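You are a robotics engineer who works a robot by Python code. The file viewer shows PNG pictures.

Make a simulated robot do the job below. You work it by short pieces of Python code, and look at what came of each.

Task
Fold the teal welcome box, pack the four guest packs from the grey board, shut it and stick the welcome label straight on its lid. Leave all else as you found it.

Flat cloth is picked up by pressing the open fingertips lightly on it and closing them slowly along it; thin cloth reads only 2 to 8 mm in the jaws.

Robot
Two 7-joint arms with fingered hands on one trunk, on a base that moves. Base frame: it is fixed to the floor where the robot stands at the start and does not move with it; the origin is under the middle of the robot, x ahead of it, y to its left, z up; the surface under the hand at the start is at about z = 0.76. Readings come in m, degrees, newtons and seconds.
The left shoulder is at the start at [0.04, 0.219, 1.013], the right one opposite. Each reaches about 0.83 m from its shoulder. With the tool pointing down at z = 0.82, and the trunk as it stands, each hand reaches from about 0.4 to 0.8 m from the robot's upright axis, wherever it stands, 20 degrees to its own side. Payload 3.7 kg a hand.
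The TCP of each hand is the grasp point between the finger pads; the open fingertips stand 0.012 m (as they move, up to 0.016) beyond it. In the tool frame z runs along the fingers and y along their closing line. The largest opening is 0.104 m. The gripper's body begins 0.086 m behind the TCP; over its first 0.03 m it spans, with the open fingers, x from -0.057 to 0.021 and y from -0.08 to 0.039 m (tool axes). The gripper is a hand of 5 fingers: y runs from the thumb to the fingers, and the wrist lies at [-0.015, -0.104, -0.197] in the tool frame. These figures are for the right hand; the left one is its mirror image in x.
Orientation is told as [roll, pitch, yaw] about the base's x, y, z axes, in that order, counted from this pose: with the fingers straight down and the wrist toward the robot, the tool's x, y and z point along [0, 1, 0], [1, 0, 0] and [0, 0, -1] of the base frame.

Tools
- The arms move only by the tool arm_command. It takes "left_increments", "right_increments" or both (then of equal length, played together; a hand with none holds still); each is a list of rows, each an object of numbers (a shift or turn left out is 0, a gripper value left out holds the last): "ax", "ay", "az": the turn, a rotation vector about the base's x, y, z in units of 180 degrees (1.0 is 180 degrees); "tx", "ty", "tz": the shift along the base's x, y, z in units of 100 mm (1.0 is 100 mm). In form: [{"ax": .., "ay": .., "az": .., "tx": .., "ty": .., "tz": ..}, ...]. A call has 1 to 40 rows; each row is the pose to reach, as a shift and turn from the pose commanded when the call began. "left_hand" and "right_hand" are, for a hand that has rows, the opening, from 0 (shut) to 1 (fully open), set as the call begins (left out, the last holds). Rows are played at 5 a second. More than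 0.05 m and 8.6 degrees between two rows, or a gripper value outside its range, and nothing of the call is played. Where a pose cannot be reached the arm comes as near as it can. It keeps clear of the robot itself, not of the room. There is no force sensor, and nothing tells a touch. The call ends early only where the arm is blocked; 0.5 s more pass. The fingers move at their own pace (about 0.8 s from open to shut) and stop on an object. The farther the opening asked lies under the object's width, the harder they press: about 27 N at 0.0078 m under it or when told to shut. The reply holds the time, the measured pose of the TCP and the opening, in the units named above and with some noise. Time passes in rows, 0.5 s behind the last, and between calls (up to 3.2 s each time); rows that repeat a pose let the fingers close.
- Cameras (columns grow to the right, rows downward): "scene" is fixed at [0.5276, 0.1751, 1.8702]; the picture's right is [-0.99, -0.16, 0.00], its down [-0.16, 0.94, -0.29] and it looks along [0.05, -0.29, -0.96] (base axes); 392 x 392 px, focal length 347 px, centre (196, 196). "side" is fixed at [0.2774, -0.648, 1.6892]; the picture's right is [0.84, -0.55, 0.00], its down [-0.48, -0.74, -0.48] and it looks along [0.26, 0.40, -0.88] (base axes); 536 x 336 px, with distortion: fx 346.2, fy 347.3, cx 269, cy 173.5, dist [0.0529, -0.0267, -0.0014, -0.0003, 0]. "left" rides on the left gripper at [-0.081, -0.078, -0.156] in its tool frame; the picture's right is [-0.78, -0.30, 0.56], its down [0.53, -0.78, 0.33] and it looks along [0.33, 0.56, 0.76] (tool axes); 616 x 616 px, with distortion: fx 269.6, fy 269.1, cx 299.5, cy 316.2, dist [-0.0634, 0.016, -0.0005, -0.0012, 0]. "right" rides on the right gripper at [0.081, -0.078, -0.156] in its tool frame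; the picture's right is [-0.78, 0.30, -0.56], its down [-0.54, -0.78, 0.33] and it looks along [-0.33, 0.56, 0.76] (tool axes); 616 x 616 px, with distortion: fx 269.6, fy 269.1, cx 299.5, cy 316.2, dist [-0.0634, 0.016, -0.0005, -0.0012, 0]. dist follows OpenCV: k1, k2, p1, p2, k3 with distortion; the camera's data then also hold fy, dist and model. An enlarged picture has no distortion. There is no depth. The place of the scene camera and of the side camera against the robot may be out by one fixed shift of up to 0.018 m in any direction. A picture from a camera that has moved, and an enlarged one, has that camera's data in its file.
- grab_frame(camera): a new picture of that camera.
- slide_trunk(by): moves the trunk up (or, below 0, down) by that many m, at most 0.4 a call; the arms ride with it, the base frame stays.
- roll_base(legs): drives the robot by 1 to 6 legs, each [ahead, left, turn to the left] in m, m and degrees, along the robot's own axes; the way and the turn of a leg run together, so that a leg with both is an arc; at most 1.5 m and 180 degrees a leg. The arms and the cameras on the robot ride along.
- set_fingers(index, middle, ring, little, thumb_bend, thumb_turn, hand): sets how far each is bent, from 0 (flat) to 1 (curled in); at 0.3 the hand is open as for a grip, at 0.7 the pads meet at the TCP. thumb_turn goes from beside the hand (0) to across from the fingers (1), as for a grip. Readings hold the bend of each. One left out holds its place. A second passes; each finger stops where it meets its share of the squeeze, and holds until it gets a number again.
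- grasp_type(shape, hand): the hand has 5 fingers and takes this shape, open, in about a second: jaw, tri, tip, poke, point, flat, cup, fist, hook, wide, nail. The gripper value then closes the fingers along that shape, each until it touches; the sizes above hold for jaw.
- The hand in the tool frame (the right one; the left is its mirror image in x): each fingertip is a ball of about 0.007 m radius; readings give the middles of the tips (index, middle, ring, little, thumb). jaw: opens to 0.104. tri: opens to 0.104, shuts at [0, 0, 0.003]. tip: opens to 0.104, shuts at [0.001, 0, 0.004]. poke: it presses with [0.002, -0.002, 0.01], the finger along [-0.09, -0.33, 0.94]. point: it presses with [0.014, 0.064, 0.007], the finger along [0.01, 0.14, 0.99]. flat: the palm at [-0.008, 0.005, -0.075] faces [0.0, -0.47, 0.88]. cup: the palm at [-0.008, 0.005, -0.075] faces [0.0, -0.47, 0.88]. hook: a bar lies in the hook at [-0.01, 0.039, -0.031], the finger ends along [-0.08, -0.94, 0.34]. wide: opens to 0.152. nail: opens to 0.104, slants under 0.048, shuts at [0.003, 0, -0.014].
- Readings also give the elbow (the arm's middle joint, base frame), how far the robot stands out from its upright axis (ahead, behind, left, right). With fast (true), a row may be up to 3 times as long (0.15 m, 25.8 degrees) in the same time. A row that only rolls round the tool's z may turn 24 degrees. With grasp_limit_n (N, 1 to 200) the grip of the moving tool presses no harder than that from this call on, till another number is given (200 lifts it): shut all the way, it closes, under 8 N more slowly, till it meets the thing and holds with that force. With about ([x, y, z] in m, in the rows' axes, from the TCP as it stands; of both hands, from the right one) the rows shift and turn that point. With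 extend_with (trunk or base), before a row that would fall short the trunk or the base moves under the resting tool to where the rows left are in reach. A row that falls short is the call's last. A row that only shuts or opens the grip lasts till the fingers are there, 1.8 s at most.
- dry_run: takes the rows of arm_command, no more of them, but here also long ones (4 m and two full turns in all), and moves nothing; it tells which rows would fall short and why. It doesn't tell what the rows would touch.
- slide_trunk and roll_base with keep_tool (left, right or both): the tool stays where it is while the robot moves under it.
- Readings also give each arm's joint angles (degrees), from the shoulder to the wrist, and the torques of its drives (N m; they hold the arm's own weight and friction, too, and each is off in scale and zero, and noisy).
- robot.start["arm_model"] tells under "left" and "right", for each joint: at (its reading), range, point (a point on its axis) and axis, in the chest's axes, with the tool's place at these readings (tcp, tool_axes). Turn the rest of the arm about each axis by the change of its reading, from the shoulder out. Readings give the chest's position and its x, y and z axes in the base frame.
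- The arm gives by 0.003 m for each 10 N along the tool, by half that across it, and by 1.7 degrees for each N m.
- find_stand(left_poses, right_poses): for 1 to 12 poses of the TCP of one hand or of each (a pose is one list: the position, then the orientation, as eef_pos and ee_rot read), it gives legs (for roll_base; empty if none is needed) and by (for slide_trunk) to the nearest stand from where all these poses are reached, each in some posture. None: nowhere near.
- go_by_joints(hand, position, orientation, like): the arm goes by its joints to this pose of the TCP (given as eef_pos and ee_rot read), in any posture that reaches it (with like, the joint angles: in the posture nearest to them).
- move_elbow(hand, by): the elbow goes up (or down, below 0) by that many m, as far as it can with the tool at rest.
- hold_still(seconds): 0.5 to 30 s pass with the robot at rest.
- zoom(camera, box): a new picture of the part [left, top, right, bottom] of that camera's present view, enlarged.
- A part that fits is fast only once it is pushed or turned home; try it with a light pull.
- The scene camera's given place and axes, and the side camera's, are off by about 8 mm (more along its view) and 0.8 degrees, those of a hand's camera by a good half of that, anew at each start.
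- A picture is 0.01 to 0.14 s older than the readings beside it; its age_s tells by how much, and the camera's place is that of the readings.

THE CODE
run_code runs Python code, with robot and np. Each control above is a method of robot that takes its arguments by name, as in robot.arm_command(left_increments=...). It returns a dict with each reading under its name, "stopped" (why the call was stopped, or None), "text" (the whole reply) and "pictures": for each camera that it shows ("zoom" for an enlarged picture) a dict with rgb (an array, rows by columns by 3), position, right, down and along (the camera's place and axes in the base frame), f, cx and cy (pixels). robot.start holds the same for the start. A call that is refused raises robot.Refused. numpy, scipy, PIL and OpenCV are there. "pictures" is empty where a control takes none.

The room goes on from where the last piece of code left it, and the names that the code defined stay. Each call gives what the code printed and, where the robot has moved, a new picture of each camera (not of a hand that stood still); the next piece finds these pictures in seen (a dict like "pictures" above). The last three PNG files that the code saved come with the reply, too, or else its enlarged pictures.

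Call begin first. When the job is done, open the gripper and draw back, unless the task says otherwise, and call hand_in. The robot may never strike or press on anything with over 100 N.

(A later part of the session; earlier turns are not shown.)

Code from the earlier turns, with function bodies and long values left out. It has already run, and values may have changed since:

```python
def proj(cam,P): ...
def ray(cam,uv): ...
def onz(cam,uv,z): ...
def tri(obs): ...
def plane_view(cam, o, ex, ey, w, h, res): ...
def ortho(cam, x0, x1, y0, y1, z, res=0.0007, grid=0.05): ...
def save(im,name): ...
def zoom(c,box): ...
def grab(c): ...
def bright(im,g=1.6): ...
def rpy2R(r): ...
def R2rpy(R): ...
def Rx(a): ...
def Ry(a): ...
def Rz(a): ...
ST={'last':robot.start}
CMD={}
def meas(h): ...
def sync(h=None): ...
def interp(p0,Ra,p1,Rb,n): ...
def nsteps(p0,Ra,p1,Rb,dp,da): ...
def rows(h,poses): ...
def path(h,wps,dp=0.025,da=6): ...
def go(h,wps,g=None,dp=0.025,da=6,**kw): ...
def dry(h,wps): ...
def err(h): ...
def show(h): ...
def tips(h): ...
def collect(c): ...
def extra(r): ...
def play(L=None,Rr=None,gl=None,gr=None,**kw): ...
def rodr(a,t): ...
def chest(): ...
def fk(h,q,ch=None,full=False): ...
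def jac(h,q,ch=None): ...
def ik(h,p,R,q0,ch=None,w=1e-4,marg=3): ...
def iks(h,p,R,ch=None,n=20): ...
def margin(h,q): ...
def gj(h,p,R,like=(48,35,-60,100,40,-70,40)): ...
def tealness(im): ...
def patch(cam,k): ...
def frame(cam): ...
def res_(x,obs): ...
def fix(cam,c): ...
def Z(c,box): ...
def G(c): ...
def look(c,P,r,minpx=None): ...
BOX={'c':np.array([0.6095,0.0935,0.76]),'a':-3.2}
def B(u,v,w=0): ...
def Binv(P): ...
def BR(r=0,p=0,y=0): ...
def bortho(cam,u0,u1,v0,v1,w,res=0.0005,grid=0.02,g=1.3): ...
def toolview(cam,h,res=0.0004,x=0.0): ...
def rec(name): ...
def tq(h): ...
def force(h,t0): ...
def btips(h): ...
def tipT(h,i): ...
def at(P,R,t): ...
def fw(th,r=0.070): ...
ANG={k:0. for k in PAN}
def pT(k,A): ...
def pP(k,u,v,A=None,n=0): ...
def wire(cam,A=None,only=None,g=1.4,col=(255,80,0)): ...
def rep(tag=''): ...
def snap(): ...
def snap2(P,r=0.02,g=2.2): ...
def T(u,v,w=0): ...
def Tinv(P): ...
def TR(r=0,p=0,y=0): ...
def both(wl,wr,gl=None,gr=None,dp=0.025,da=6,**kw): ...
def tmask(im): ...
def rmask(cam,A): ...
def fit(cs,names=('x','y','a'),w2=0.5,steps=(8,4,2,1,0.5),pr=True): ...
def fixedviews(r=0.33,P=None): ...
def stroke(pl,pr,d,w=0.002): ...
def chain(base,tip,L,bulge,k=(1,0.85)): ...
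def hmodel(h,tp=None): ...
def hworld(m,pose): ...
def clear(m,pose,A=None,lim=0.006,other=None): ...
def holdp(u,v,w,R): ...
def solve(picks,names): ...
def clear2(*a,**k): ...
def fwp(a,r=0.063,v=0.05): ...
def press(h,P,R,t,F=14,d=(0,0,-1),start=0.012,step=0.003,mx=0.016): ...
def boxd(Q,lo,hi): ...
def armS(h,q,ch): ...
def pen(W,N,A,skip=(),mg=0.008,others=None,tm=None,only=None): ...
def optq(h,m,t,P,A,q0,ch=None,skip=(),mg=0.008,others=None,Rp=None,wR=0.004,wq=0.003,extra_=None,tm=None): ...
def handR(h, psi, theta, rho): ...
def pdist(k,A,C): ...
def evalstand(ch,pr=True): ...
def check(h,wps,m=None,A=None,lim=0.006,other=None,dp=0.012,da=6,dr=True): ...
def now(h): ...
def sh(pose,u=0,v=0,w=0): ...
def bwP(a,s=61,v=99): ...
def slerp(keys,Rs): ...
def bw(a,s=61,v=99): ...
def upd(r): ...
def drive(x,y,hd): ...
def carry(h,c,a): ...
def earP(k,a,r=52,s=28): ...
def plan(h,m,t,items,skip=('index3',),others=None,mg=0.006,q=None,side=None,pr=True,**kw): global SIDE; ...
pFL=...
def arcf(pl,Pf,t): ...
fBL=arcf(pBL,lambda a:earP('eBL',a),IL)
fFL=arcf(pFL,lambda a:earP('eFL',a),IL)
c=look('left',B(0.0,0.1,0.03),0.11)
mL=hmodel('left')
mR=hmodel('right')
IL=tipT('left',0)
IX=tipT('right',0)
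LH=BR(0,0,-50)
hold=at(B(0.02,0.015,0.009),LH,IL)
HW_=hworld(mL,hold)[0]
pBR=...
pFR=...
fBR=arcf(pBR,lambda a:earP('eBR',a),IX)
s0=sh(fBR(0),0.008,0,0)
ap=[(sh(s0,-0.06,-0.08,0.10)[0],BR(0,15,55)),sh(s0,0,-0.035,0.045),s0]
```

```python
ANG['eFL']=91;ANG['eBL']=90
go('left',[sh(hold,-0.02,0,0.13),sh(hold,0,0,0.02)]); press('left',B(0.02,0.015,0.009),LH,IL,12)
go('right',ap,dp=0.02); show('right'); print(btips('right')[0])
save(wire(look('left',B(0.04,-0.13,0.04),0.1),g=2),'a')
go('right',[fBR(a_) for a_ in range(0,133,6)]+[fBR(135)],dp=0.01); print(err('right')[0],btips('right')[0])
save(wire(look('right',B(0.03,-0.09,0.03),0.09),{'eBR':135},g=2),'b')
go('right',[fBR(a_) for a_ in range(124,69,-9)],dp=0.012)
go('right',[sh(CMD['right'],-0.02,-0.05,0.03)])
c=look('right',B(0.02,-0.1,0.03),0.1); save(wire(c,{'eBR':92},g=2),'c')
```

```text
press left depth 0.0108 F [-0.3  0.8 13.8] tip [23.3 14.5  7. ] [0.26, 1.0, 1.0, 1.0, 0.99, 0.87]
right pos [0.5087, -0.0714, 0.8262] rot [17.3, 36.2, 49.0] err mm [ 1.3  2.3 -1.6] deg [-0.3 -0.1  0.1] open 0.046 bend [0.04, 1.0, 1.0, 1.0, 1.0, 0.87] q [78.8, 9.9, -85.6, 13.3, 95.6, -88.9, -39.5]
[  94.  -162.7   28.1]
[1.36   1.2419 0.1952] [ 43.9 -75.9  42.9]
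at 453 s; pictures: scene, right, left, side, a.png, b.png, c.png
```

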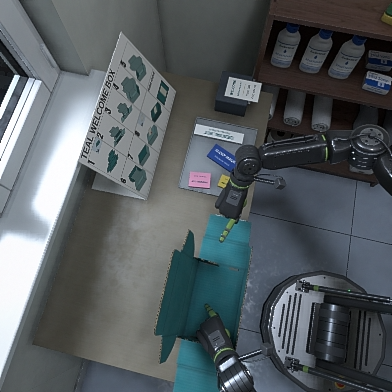

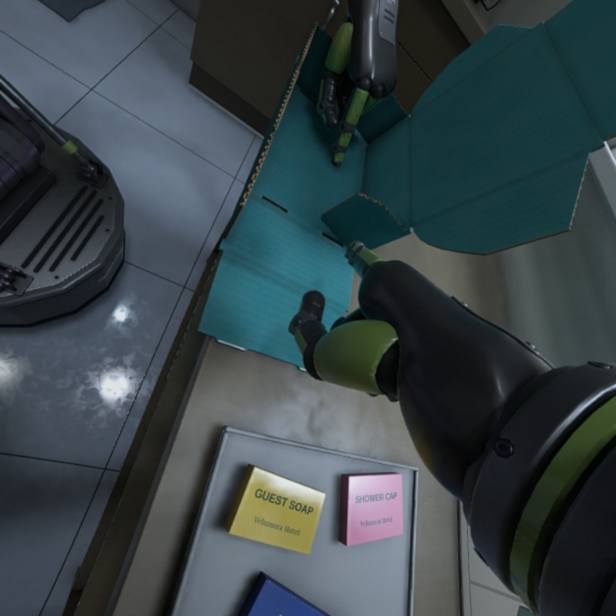

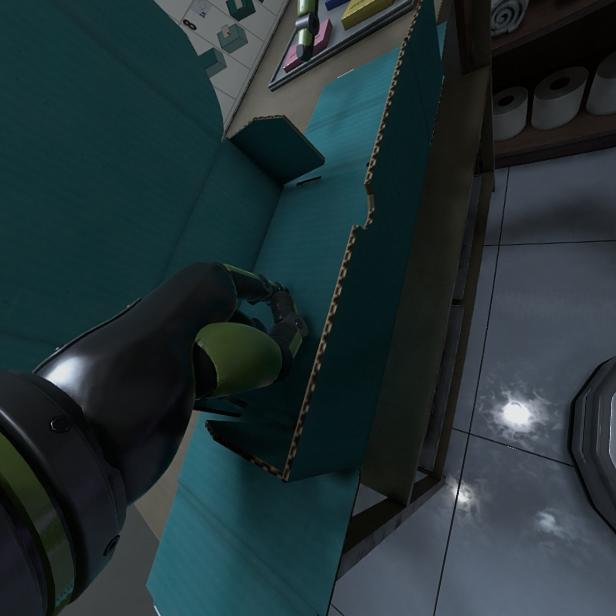

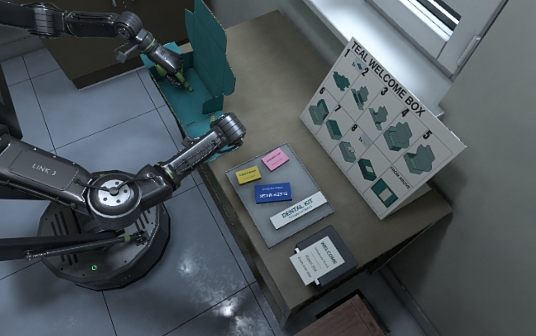

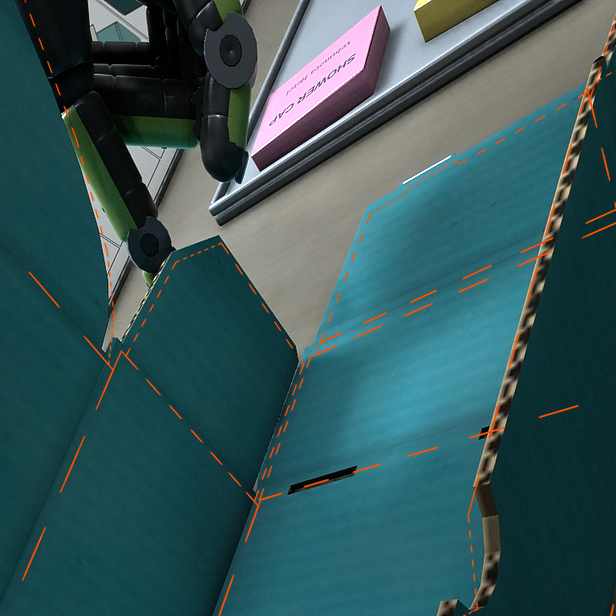

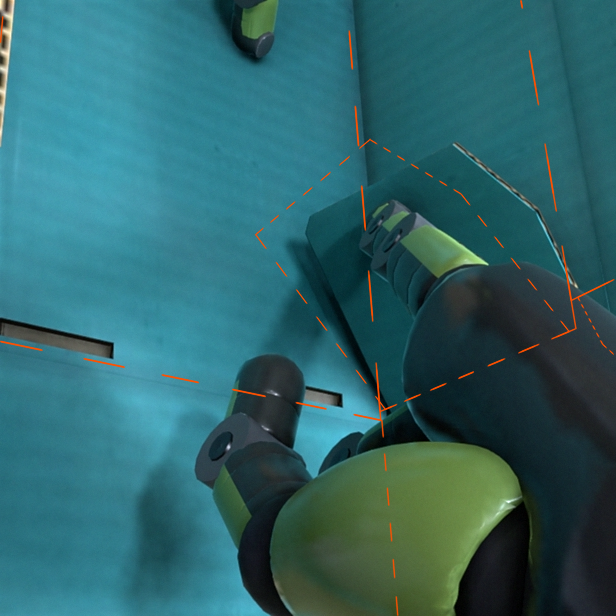

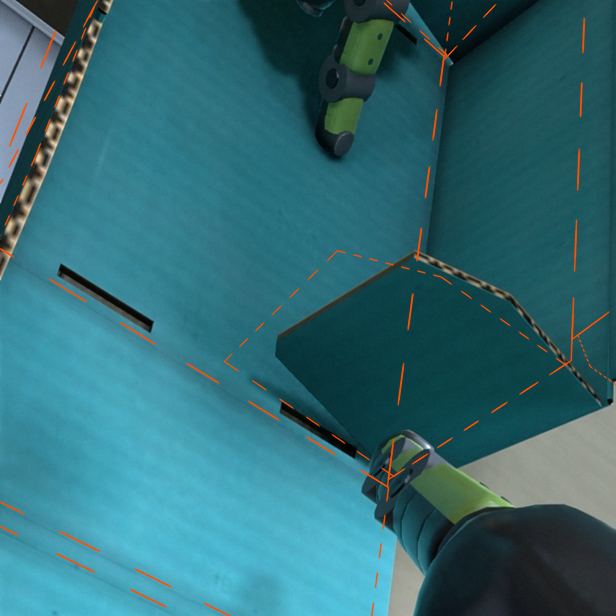

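```python
print(ST['last']['right_fingertips'][0],ST['last']['right_bend'],IX)
go('right',[(B(-0.08,-0.26,0.16),BR(10,5,55))])
cs=[look('right',B(0.03,-0.02,0.08),0.17),look('left',B(0.04,-0.08,0.04),0.1),look('scene',B(0.03,0,0.08),0.2)]
ANG['back']=80;ANG['eBR']=98
save(wire(cs[0],g=1.8),'a'); save(wire(cs[1],g=1.8),'b'); save(wire(cs[2]),'c')
```

```text
[0.001, 0.0997, -0.0299] [0.0, 1.0, 1.0, 1.0, 1.0, 0.87] [ 0.0096  0.091  -0.0173]
at 456 s; pictures: scene, right, side, a.png, b.png, c.png
```

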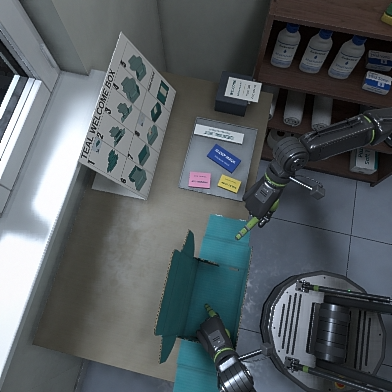

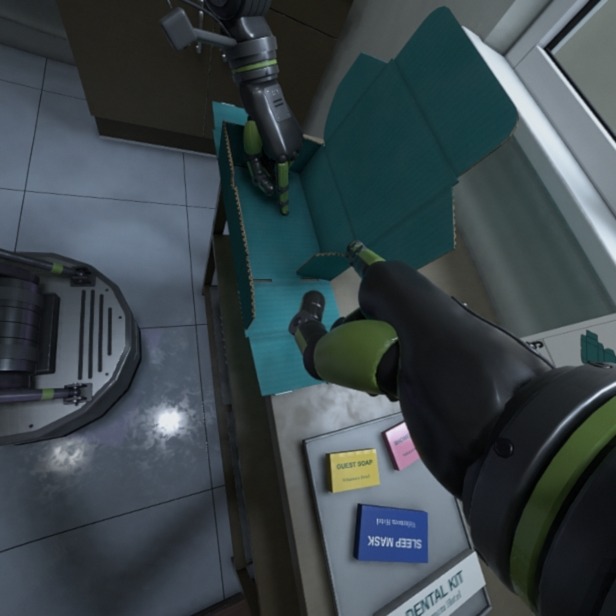

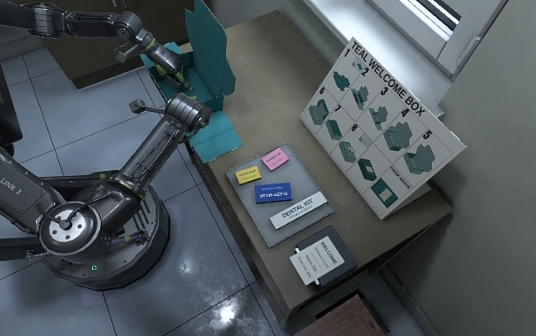

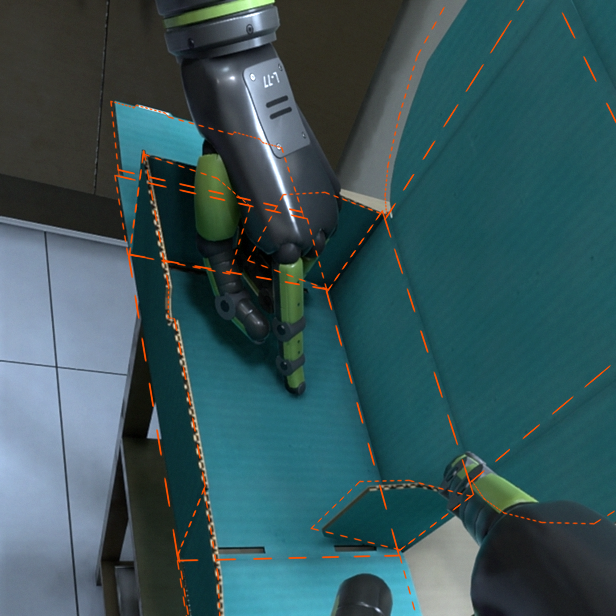

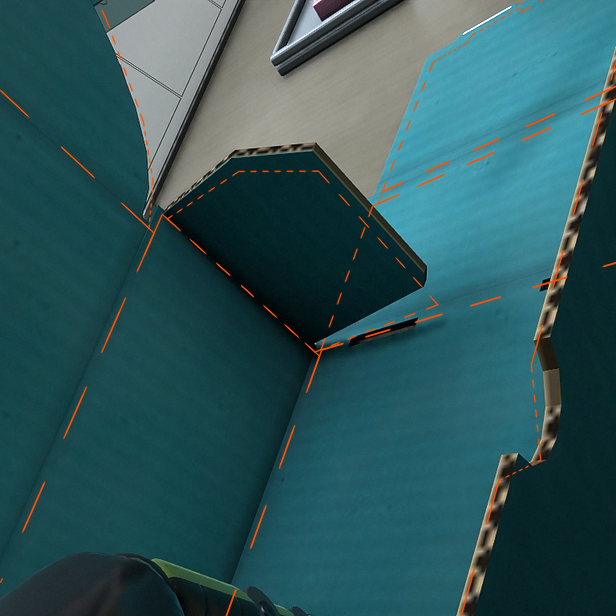

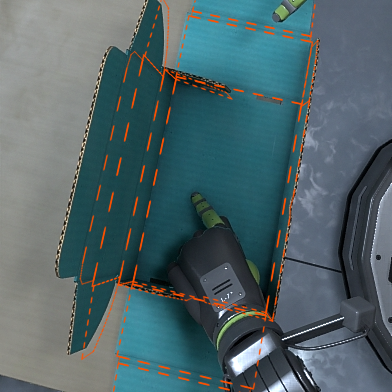

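```python
ANG['back']=80;ANG['eBR']=92;ANG['lid']=-7
upd(robot.set_fingers(hand='right',index=0.2)); upd(robot.set_fingers(hand='right',index=0.07)); upd(robot.hold_still(seconds=1)); IX=tipT('right',0); print(IX); mR=hmodel('right')
fFR=arcf(pFR,lambda a:earP('eFR',a),IX); s0=sh(fFR(0),-0.008,0,0)
ap=[sh(s0,0.0,-0.04,0.08),sh(s0,-0.003,-0.02,0.02),s0]
check('right',ap,other=now('left'))
go('right',ap,dp=0.02); print(btips('right')[0],tipT('right',0))
for seg in ((0,6,12,18,24,30),(36,42,48,54,60),(66,72,78,84,90,96,102),(108,114,120,126,132,136)):
    go('right',[fFR(a_) for a_ in seg],dp=0.01); print(seg[-1],err('right')[0].round(1),btips('right')[0],tipT('right',0))
save(wire(look('right',B(-0.03,-0.09,0.03),0.09),{'eFR':135},g=2),'b')
go('right',[fFR(a_) for a_ in range(124,69,-9)],dp=0.012)
go('right',[sh(CMD['right'],0,-0.05,0.03)])
ANG['eFR']=91; c=look('right',B(0.0,-0.1,0.03),0.11); save(wire(c,g=2),'c')
```

```text
[ 0.01    0.0867 -0.0146]
right clear {} margin 15 ikerr 0.0 q [ 52.  73. -86. 124.  46. -36.  37.]
   every row is in reach
[ -87.9 -161.6   32.6] [ 0.0102  0.0896 -0.0173]
30 [ 1.6  3.3 -0. ] [ -51.2 -158.7   34.3] [ 0.0081  0.0905 -0.019 ]
60 [0.9 3.1 0.4] [ -26.5 -141.2   34.6] [ 0.0064  0.093  -0.0194]
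102 [-0.5  1.6  0.4] [  -6.6 -110.3   33.2] [-0.0048  0.0893 -0.0177]
136 [1.3 1.9 1.3] [-13.8 -76.3  36.4] [-0.0058  0.0907 -0.0206]
at 473 s; pictures: scene, right, side, b.png, c.png
```

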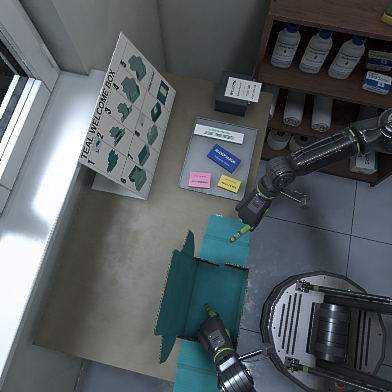

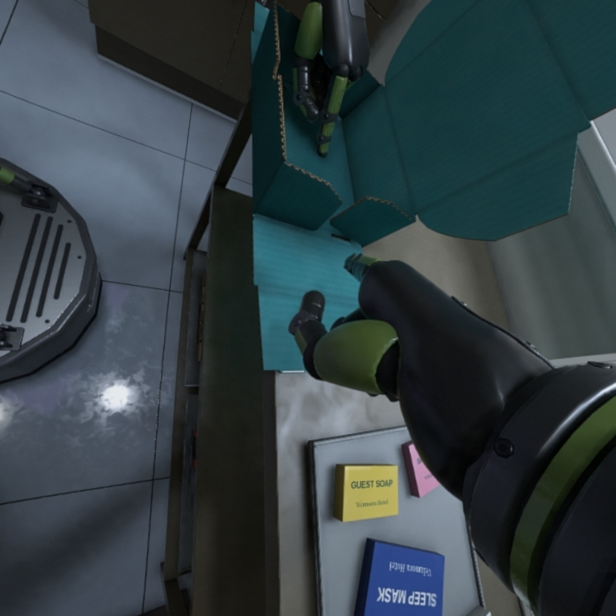

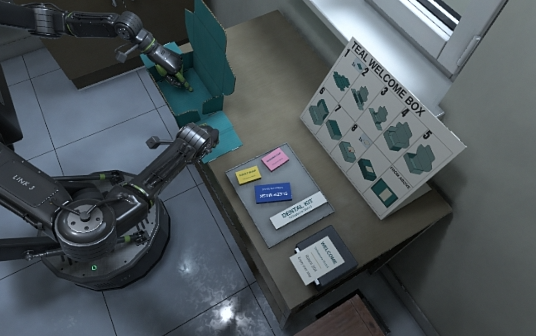

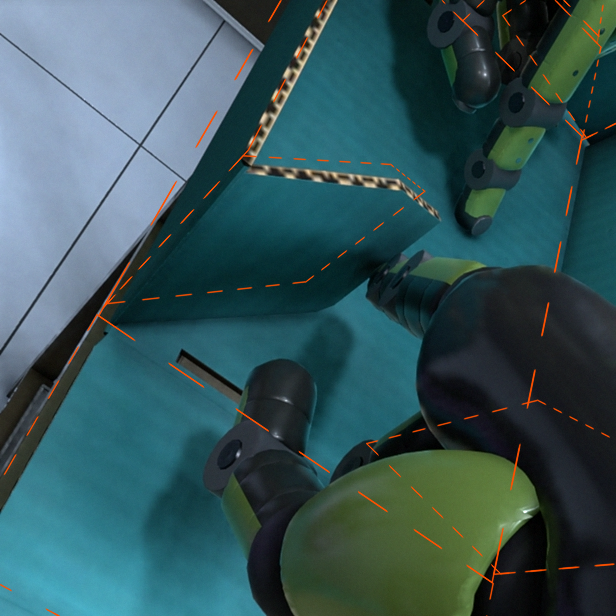

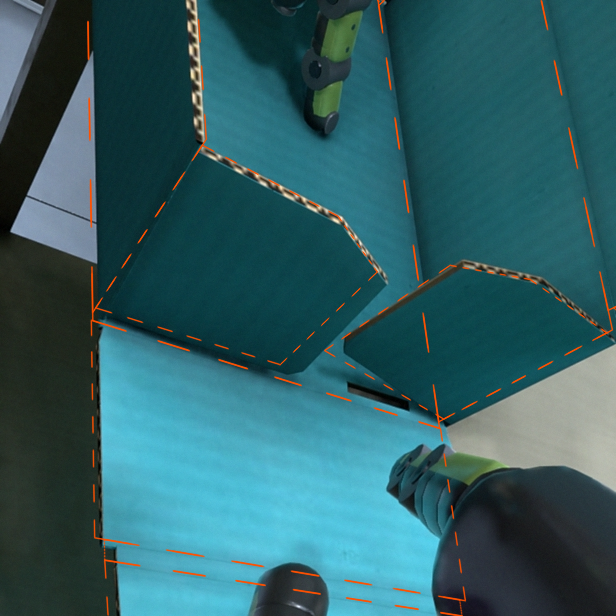

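```python
IX=tipT('right',0); print(IX); fFR=arcf(pFR,lambda a:earP('eFR',a,50,27),IX)
go('right',[fFR(a_) for a_ in (75,90,100,110,120,128,134,139,142)],dp=0.012); print(btips('right')[0],tipT('right',0))
go('right',[fFR(a_) for a_ in range(124,69,-9)],dp=0.012)
go('right',[sh(CMD['right'],0,-0.05,0.03)])
ANG['eFR']=92; c=look('right',B(0.0,-0.1,0.03),0.11); save(wire(c,g=2),'a')
go('right',[sh(CMD['right'],0,-0.04,0.08)])
upd(robot.set_fingers(hand='right',index=0.25)); upd(robot.hold_still(seconds=0.5)); IX=tipT('right',0); print(IX); mR=hmodel('right')
def flapP(b_,l_): return pP('dR',232,-158,{'back':b_,'lid':l_},n=-11)
pl=plan('right',mR,IX,[(i,flapP(b_,l_),{'back':b_,'lid':l_},BR(10,0,65)) for i,(b_,l_) in enumerate(((78,-11),(86,-2),(92,6),(92,13)))],others=now('left'),side={'dR':-1})
ap=[sh(pl[0][2],-0.01,-0.06,0.0),pl[0][2]]; check('right',ap)
```

```text
[-0.0056  0.0928 -0.0236]
[-32.1 -78.7  28.4] [-0.0059  0.0931 -0.0224]
[ 0.0074  0.0656 -0.0007]
0 [ 64.  27. -60.  23. 142. -80. -21.] [73.  3. 23.] 0.5 7.7 {'dR': (('index3',), 0.3)}
1 [ 82.  23. -76.  24. 116. -90. -34.] [33. 13. 48.] 0.3 3.6 {'dR': (('index3',), 2.0)}
2 [ 79.  33. -71.  49. 109. -84. -45.] [18.  6. 63.] 0.1 1.2 {'dR': (('index3',), 2.0)}
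3 [ 76.  39. -70.  60. 109. -78. -46.] [13.  2. 65.] 0.0 0.4 {'dR': (('index3',), 2.0)}
right clear {} margin 6 ikerr 0.0049 q [ 66.  28. -71.  24. 152. -78. -23.]
   right hand would fall short: row 5 (row 5: the arm is stretched; short by 0.009 m and 5.0 degrees; another posture of the arm reaches the last pose; with extend_with the robot looks for a place from which the rows are in reach)
at 483 s; pictures: scene, right, side, a.png
```

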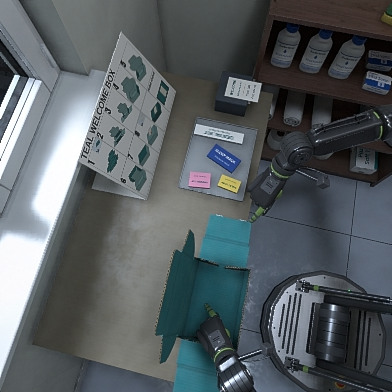

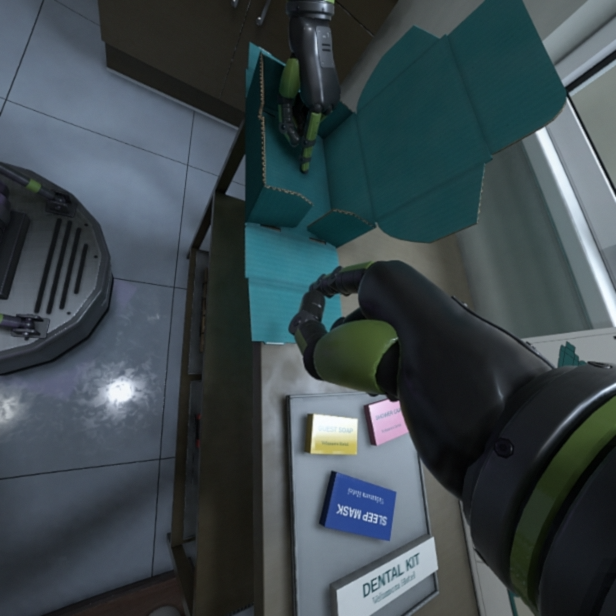

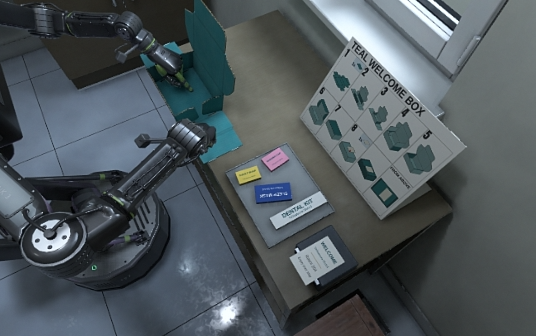

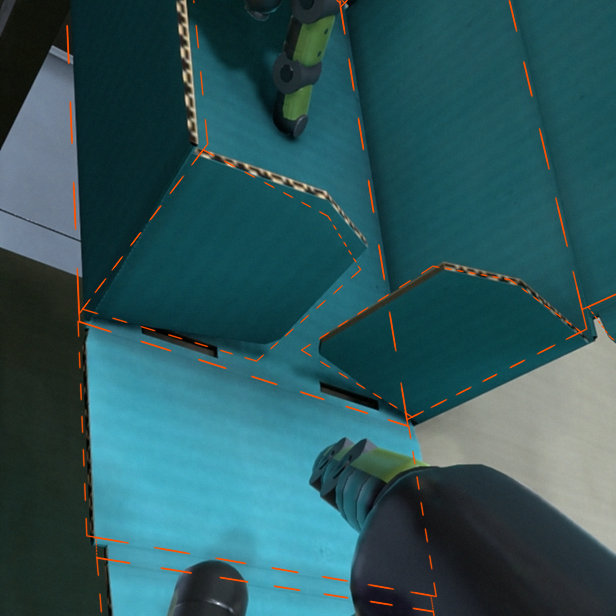

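```python
ANG['eFR']=100;ANG['front']=89
def topP(b_,l_): return pP('tuck',342,-50,{'back':b_,'lid':l_},n=-11)
pl=plan('right',mR,IX,[(i,topP(b_,l_),{'back':b_,'lid':l_},BR(0,-15,25)) for i,(b_,l_) in enumerate(((78,-11),(86,-4),(92,3),(92,12)))],others=now('left'),side={'tuck':-1})
s0=pl[0][2]; ap=[(B(-0.05,-0.2,0.33),BR(0,-15,35)),sh(s0,-0.02,0,0.045),sh(s0,0.004,0,0.04),s0]; check('right',ap)
print(dry('right',ap+[p[2] for p in pl]).split('\n')[0])
```

```text
0 [ 97.   5. -81.  29.  89. -76. -63.] [-21.  19.  75.] 6.1 29.8 {'tuck': (('index2',), -11.8)}
1 [ 88.  16. -59.  42.  94. -93.  20.] [36. 26. 25.] 0.3 6.4 {'tuck': (('index3',), 2.0)}
2 [ 81.  27. -56.  77.  84. -93.  31.] [21. 19. 24.] 0.2 4.5 {'tuck': (('index3',), 2.0)}
3 [ 76.  31. -52.  94.  76. -93.  36.] [15. 12. 24.] 0.1 3.5 {'tuck': (('index3',), 2.0)}
right clear {'tuck': ('thumb3', -3.6, '46/46')} margin 16 ikerr 0.0 q [ 97.   7. -84.  32.  92. -74. -61.]
   every row is in reach
right hand would fall short: row 11, 12 (row 11: the arm is stretched; short by 0.013 m and 12.0 degrees; another posture of the arm reaches the last pose; with extend_with the robot looks for a place from which the rows are in reach)
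at 483 s; pictures: scene, side
```

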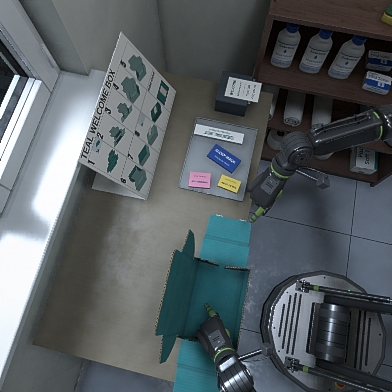

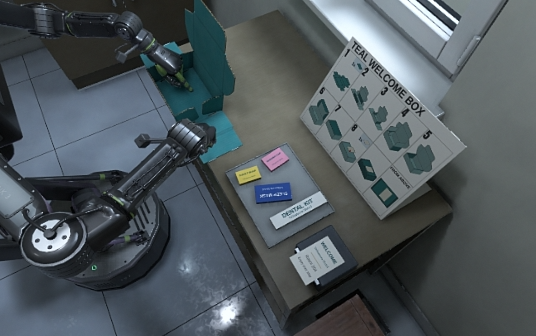

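```python
go('right',[(B(-0.05,-0.2,0.30),BR(0,-15,30))])
upd(robot.grasp_type(shape='jaw',hand='right')); go('right',[(None,None)]*4,g=0.45); mR=hmodel('right'); MJ=tipT('right',1); print(MJ)
Rp=BR(0,-8,5)
ps=[at(topP(b_,l_)+Rz(BOX['a'])@[0,0.02,0],Rp,MJ) for b_,l_ in((76,-13),(86,-4),(92,3),(92,12))]
ap=[sh(ps[0],-0.06,-0.03,0.06),sh(ps[0],0,0,0.055),ps[0]]; check('right',ap,other=now('left')); print(dry('right',ap+ps).split('\n')[0])
for p,(b_,l_) in zip(ps,((80,-7),(86,-4),(92,3),(92,12))): print(clear2(mR,p,{'back':b_,'lid':l_},other=(hmodel('left'),meas('left'))))
```

```text
[-0.0109  0.0302  0.0041]
right clear {'tuck': ('thumb3', -0.2, '29/29')} margin 22 ikerr 0.0 q [ 90.  12. -85.  64.  54. -64.  52.]
   every row is in reach
every row is in reach
{'tuck': (('thumb3',), -0.2)}
{'tuck': (('index2',), 0.1)}
{'tuck': (('index3',), 1.5)}
{'tuck': (('index3',), 1.5)}
at 489 s; pictures: scene, right, side
```

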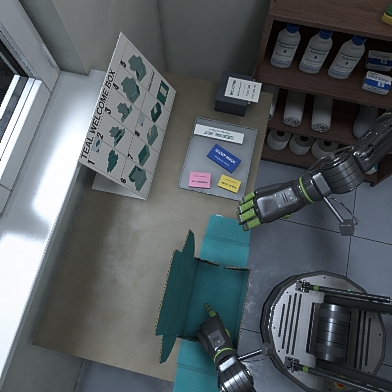

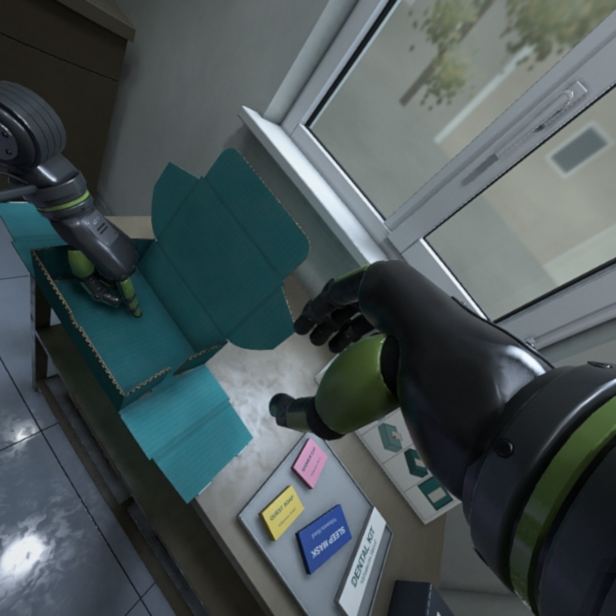

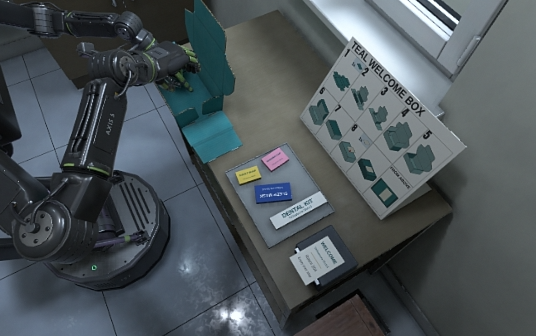

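```python
go('right',[(None,None)]*4,g=0.8); mR=hmodel('right'); MJ=tipT('right',1)
ps=[at(topP(b_,l_)+Rz(BOX['a'])@[0,0.02,0],Rp,MJ) for b_,l_ in((76,-13),(86,-4),(92,3),(92,12))]
ap=[sh(ps[0],-0.06,-0.03,0.06),sh(ps[0],0,0,0.055),ps[0]]
go('right',ap,dp=0.02); go('right',ps[1:],dp=0.008)
save(wire(G('left'),{'back':92,'lid':12},g=2),'a')
go('right',[sh(ps[-1],0.03,0,0.005),sh(ps[-1],0.035,0,0.06),(B(-0.08,-0.22,0.30),BR(0,-15,35)),(B(-0.08,-0.26,0.16),BR(10,5,55))],dp=0.02)
ANG['back']=89;ANG['lid']=4
cs=[look('right',B(0.03,-0.02,0.08),0.17),look('left',B(0.0,-0.08,0.04),0.1)]
save(wire(cs[0],g=1.8),'b'); save(wire(cs[1],g=1.8),'c')
```

```text
at 507 s; pictures: scene, right, side, a.png, b.png, c.png
```

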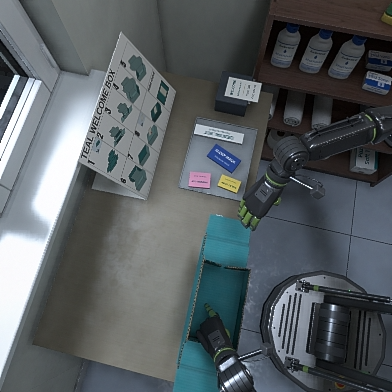

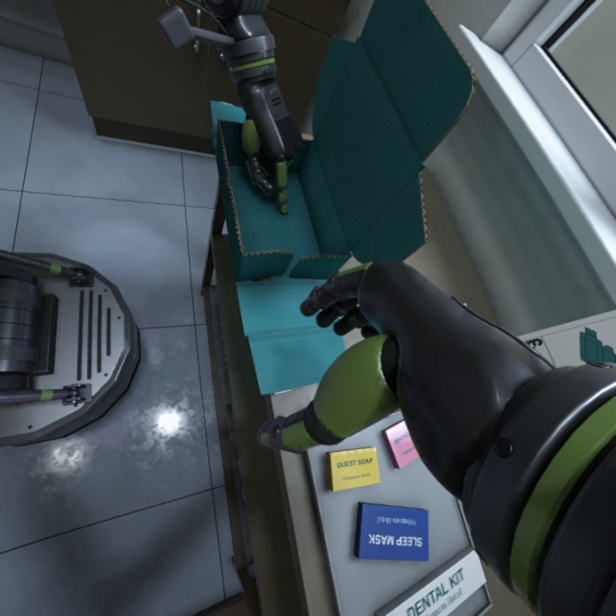

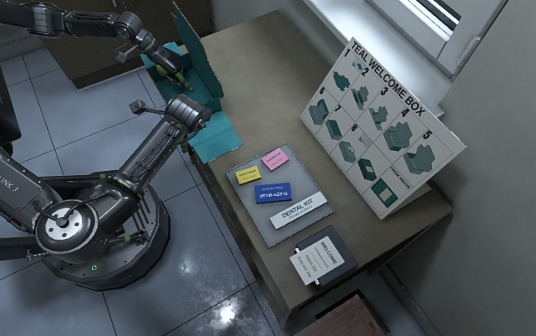

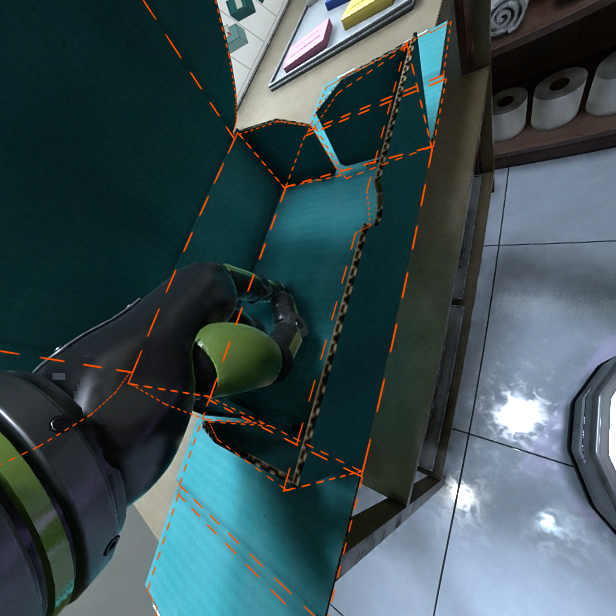

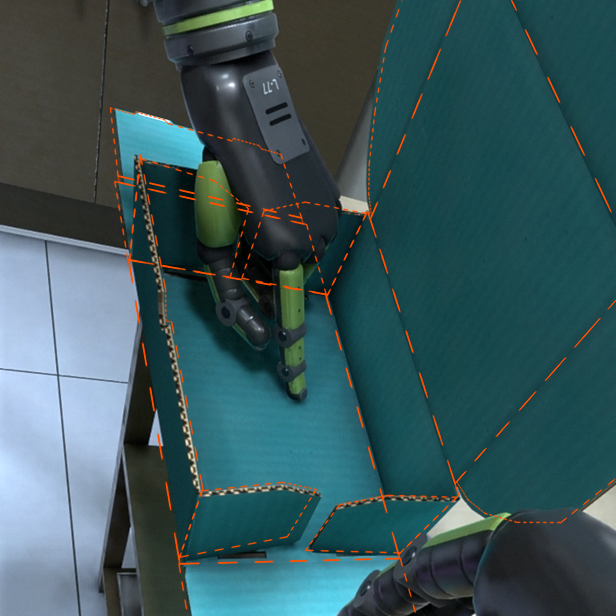

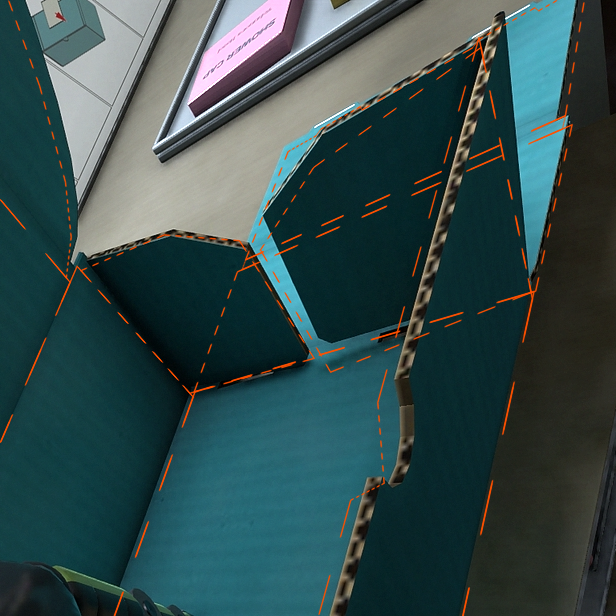

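```python
ANG['front']=86.5;ANG['eFR']=98
upd(robot.grasp_type(shape='point',hand='right')); upd(robot.set_fingers(hand='right',index=0.33)); upd(robot.hold_still(seconds=0.5)); IX=tipT('right',0); print(ST['last']['right_fingertips']); mR=hmodel('right')
def sideP(n,a,r=63,u=-63): s=1 if n=='L' else -1; return pP('o'+n,u,s*(116+r),{'o'+n:a},n=-2-7.5)
OL=now('left')
pl=plan('right',mR,IX,[(a_,sideP('R',a_),{'oR':a_},handR('right',ps,th,ro)) for a_,(ps,th,ro) in ((92,(35,5,90)),(70,(32,3,108)),(45,(30,0,130)),(20,(28,0,148)),(0,(25,0,160)),(-10,(25,0,160)))],others=OL,side={'oR':-1,'sR':-1,'iR':-1},tm=0.004,q=np.array([20,45,-20,95,110,-40,30.]))
```

```text
[[0.0061, 0.0538, 0.0037], [-0.0096, -0.0082, -0.0573], [-0.025, -0.0098, -0.0615], [-0.037, -0.0097, -0.0661], [0.0186, 0.0309, -0.0267]]
92 [ -9.  36. -17. 100. 131. -30. -12.] [87.  4. -5.] 0.0 0.0 {'eFR': (('index3',), 3.3), 'oR': (('index3',), 0.5), 'sR': (('index3',), 5.9)}
70 [-13.  31. -12.  95. 140. -36.  -8.] [102.  14.  -7.] 0.0 0.0 {'oR': (('index3',), 0.5), 'sR': (('index3',), 5.9)}
45 [-14.  22.  -5.  87. 142. -45.   2.] [120.  24.  -4.] 0.0 0.4 {'oR': (('index3',), 0.5), 'sR': (('index3',), 5.9)}
20 [-14.  15.  -1.  81. 142. -50.  14.] [138.  33.   3.] 0.0 0.5 {'oR': (('index3',), 0.5), 'sR': (('index3',), 5.9)}
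0 [-14.   9.   3.  77. 142. -52.  21.] [152.  38.   8.] 0.0 0.4 {'oR': (('index3',), 0.5), 'sR': (('index3',), 5.5), 'TABLE': (('index3',), 5.3)}
-10 [-13.   7.   4.  73. 142. -54.  20.] [154.  37.   9.] 0.0 0.1 {'oR': (('index3',), 0.5), 'sR': (('index3',), 4.8), 'TABLE': (('index3',), 5.3)}
at 510 s; pictures: scene, right, side
```

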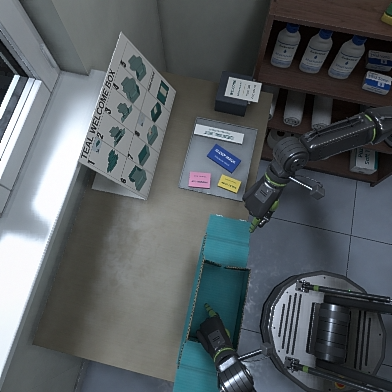

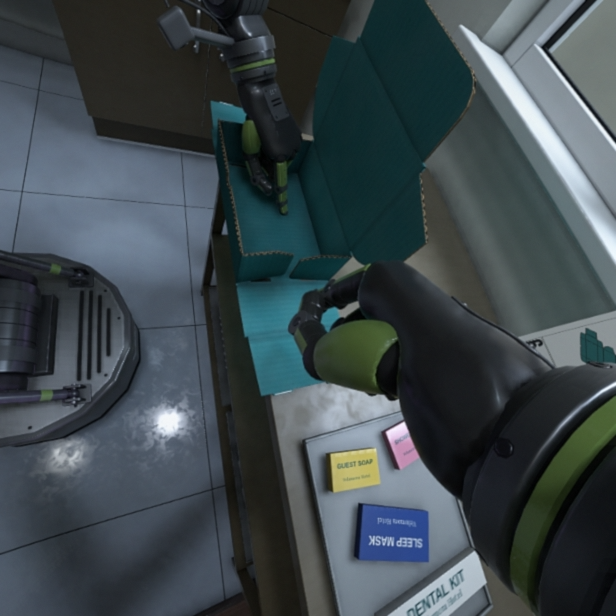

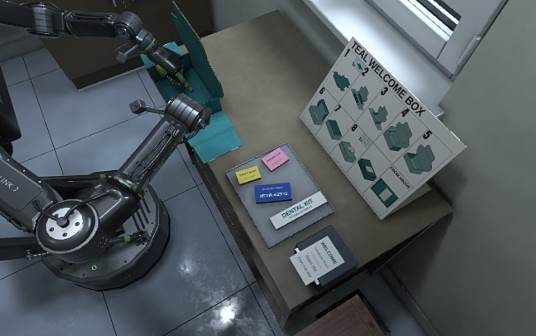

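```python
pl=pl[::-1]; fR=arcf(pl,lambda a:sideP('R',a),IX)
go('right',[(B(-0.17,-0.24,0.17),BR(30,0,20))])
st=at(B(-0.13,-0.19,0.09),pl[-1][2][1],IX)
gj('right',st[0],st[1],like=pl[-1][1]); print(ST['last']['right_elbow'])
ap=[sh(fR(-10),-0.05,0,0),fR(-10)]; check('right',ap,other=OL); print(dry('right',ap+[fR(a_) for a_ in range(0,93,15)]).split('\n')[0])
```

```text
right pos [0.2824, -0.0199, 0.8488] rot [86.9, 3.7, -7.2] err mm [0.1 1.  1.1] deg [ 0.1 -0.1  0.1] open 0.0258 bend [0.32, 1.0, 0.99, 0.99, 0.99, 0.87] q [-28.5, 40.2, 1.7, 108.5, 135.2, -38.7, -13.6]
[-0.1269, -0.2287, 0.9343]
right clear {'table': ('index3', 4.2, '17/17')} margin 3 ikerr 0.0 q [-13.  16.  -9.  74. 160. -49.  10.]
   every row is in reach
every row is in reach
at 516 s; pictures: scene, right, side
```

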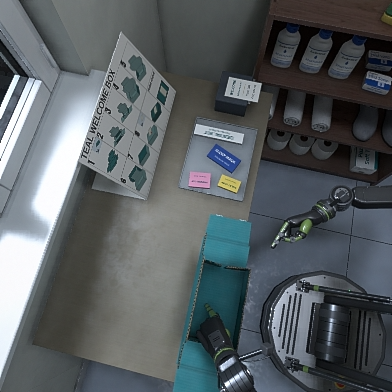

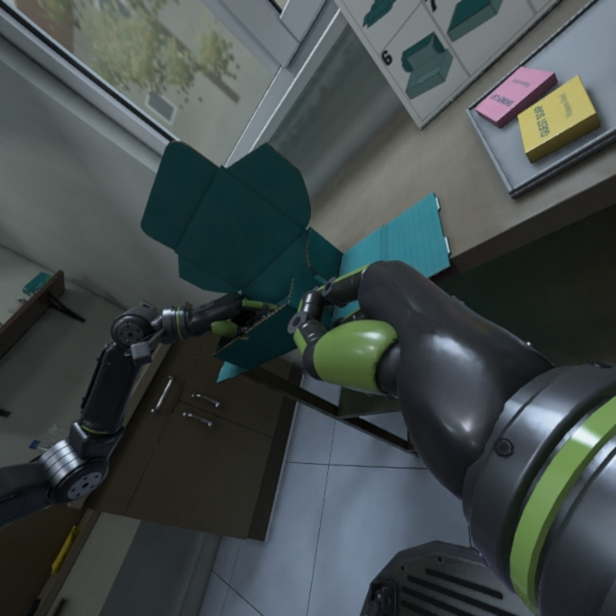

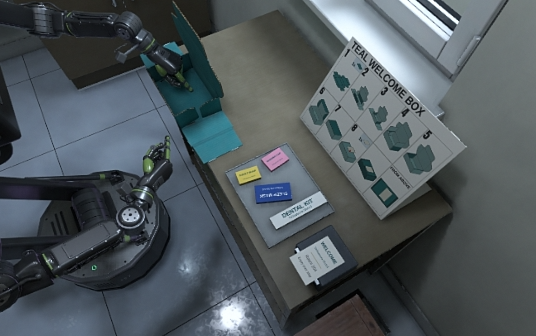

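```python
IX=tipT('right',0); fR=arcf(pl,lambda a:sideP('R',a),IX)
go('right',[sh(fR(-10),-0.05,0,0)],dp=0.02); go('right',[sh(fR(-10),-0.004,0,0)],dp=0.01); show('right'); print(btips('right')[0])
save(wire(look('right',B(-0.06,-0.18,0),0.06),g=2.5),'a')
go('right',[fR(a_) for a_ in range(-5,46,5)],dp=0.01); print(err('right')[0],btips('right')[0],tipT('right',0))
save(wire(look('left',B(-0.02,-0.16,0.05),0.1),{'oR':45},g=2),'b')
```

```text
right pos [0.3529, -0.0156, 0.7699] rot [154.1, 37.2, 6.7] err mm [ 0.7 -0.6  0.3] deg [ 0.  -0.1  0. ] open 0.0258 bend [0.32, 1.0, 0.99, 0.99, 0.99, 0.87] q [-13.7, 8.1, 2.2, 74.3, 144.3, -53.6, 18.6]
[ -66.2 -177.   -17.9]
[-1.5997 -0.9392 -0.3113] [ -59.3 -171.8   34.6] [0.0059 0.0618 0.0011]
at 523 s; pictures: scene, right, side, a.png, b.png
```

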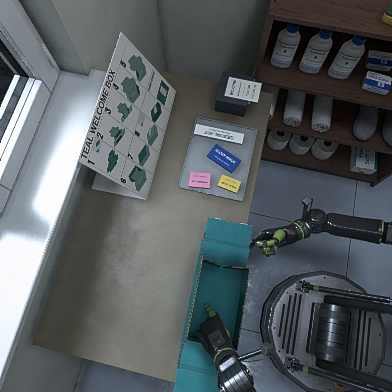

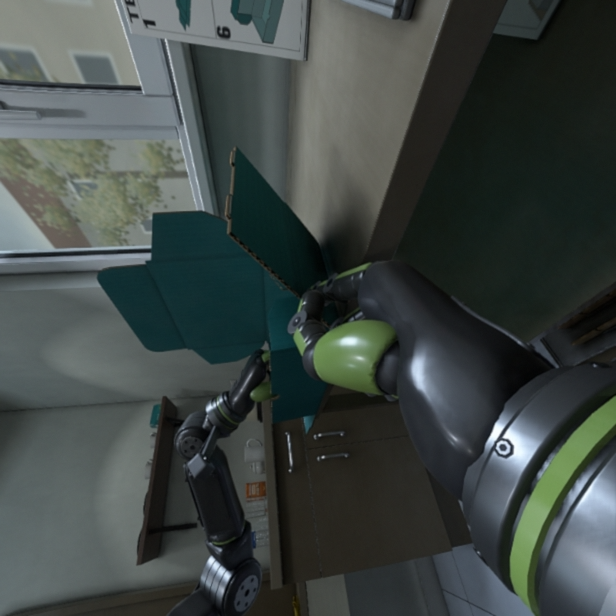

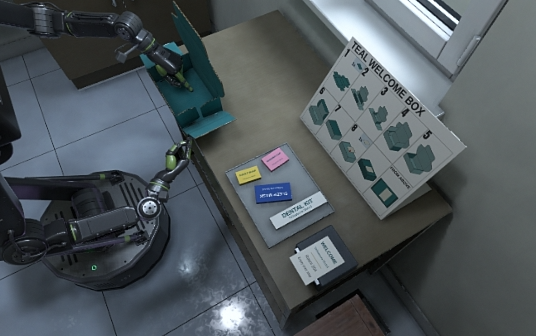

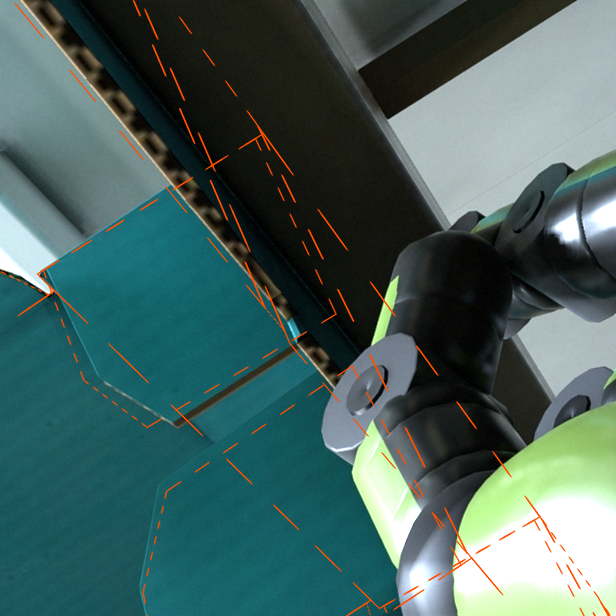

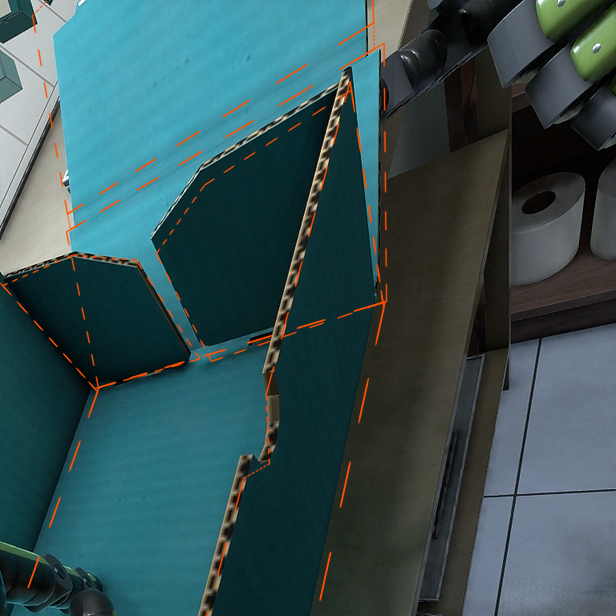

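```python
go('right',[fR(a_) for a_ in (45,45,48,52,56,60,65,70)],dp=0.01,grasp_limit_n=200); print(err('right')[0],btips('right')[0],tipT('right',0))
IX=tipT('right',0); fR=arcf(pl,lambda a:sideP('R',a,60,-60),IX)
go('right',[fR(a_) for a_ in (75,80,85,90)],dp=0.005); print(err('right')[0],btips('right')[0],tipT('right',0))
save(wire(look('left',B(0,-0.12,0.07),0.11),{'oR':88},g=2),'a'); save(wire(look('scene',B(0,-0.1,0.07),0.12),{'oR':88},g=1.5),'b')
```

```text
[1.2794 0.0039 0.3046] [ -50.3 -154.    56.3] [ 0.0079  0.0673 -0.0009]
[-0.2556 -2.5082 -1.0242] [ -49.8 -136.1   62.6] [ 0.0107  0.0782 -0.007 ]
at 527 s; pictures: scene, right, side, a.png, b.png
```

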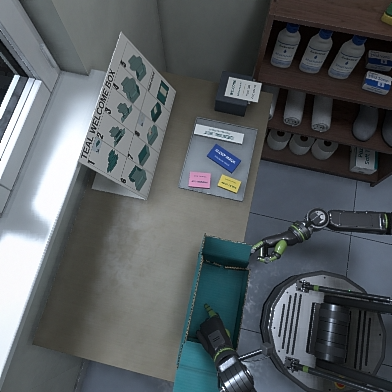

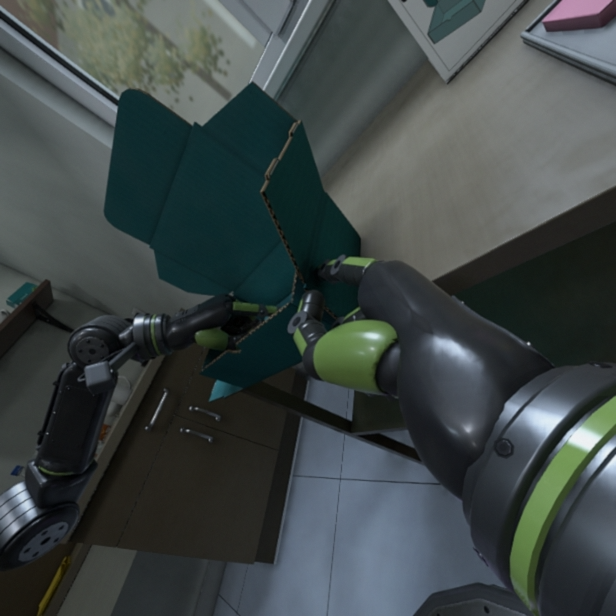

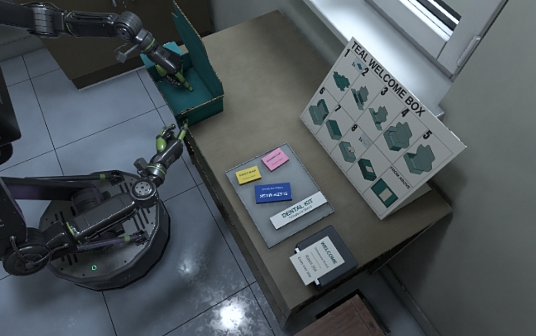

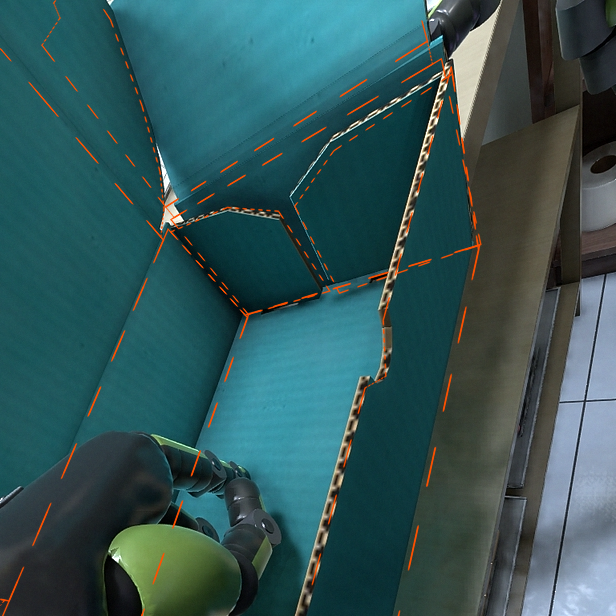

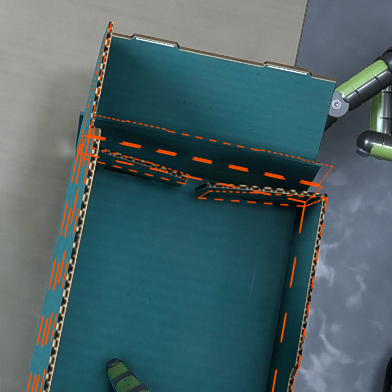

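```python
IX=tipT('right',0); fR=arcf(pl,lambda a:sideP('R',a,60,-60),IX)
go('right',[fR(a_) for a_ in (70,60,50,40,32)],dp=0.012); go('right',[sh(CMD['right'],-0.07,-0.02,0.01),(B(-0.17,-0.25,0.16),BR(60,0,10))],dp=0.02)
upd(robot.grasp_type(shape='jaw',hand='right'))
gj('right',B(-0.05,-0.29,0.20),BR(0,0,75),like=(62,50,-75,85,95,-55,-45))
ANG['oR']=45; ANG['sR']=-3;ANG['iR']=-3
cs=[look('right',B(0.0,-0.13,0.06),0.14),look('scene',B(0,-0.1,0.07),0.14),look('left',B(0,-0.12,0.07),0.11)]
save(wire(cs[0],g=1.8),'a'); save(wire(cs[1],g=1.5),'b');save(wire(cs[2],g=1.8),'c')
```

```text
right pos [0.4134, -0.1265, 0.96] rot [0.2, -0.1, 73.0] err mm [0.6 0.1 0. ] deg [0.2 0.2 0.1] open 0.0981 bend [0.31, 0.3, 0.3, 0.3, 0.33, 0.97] q [68.9, 62.7, -60.3, 89.6, 109.8, -77.9, -53.0]
at 539 s; pictures: scene, right, side, a.png, b.png, c.png
```

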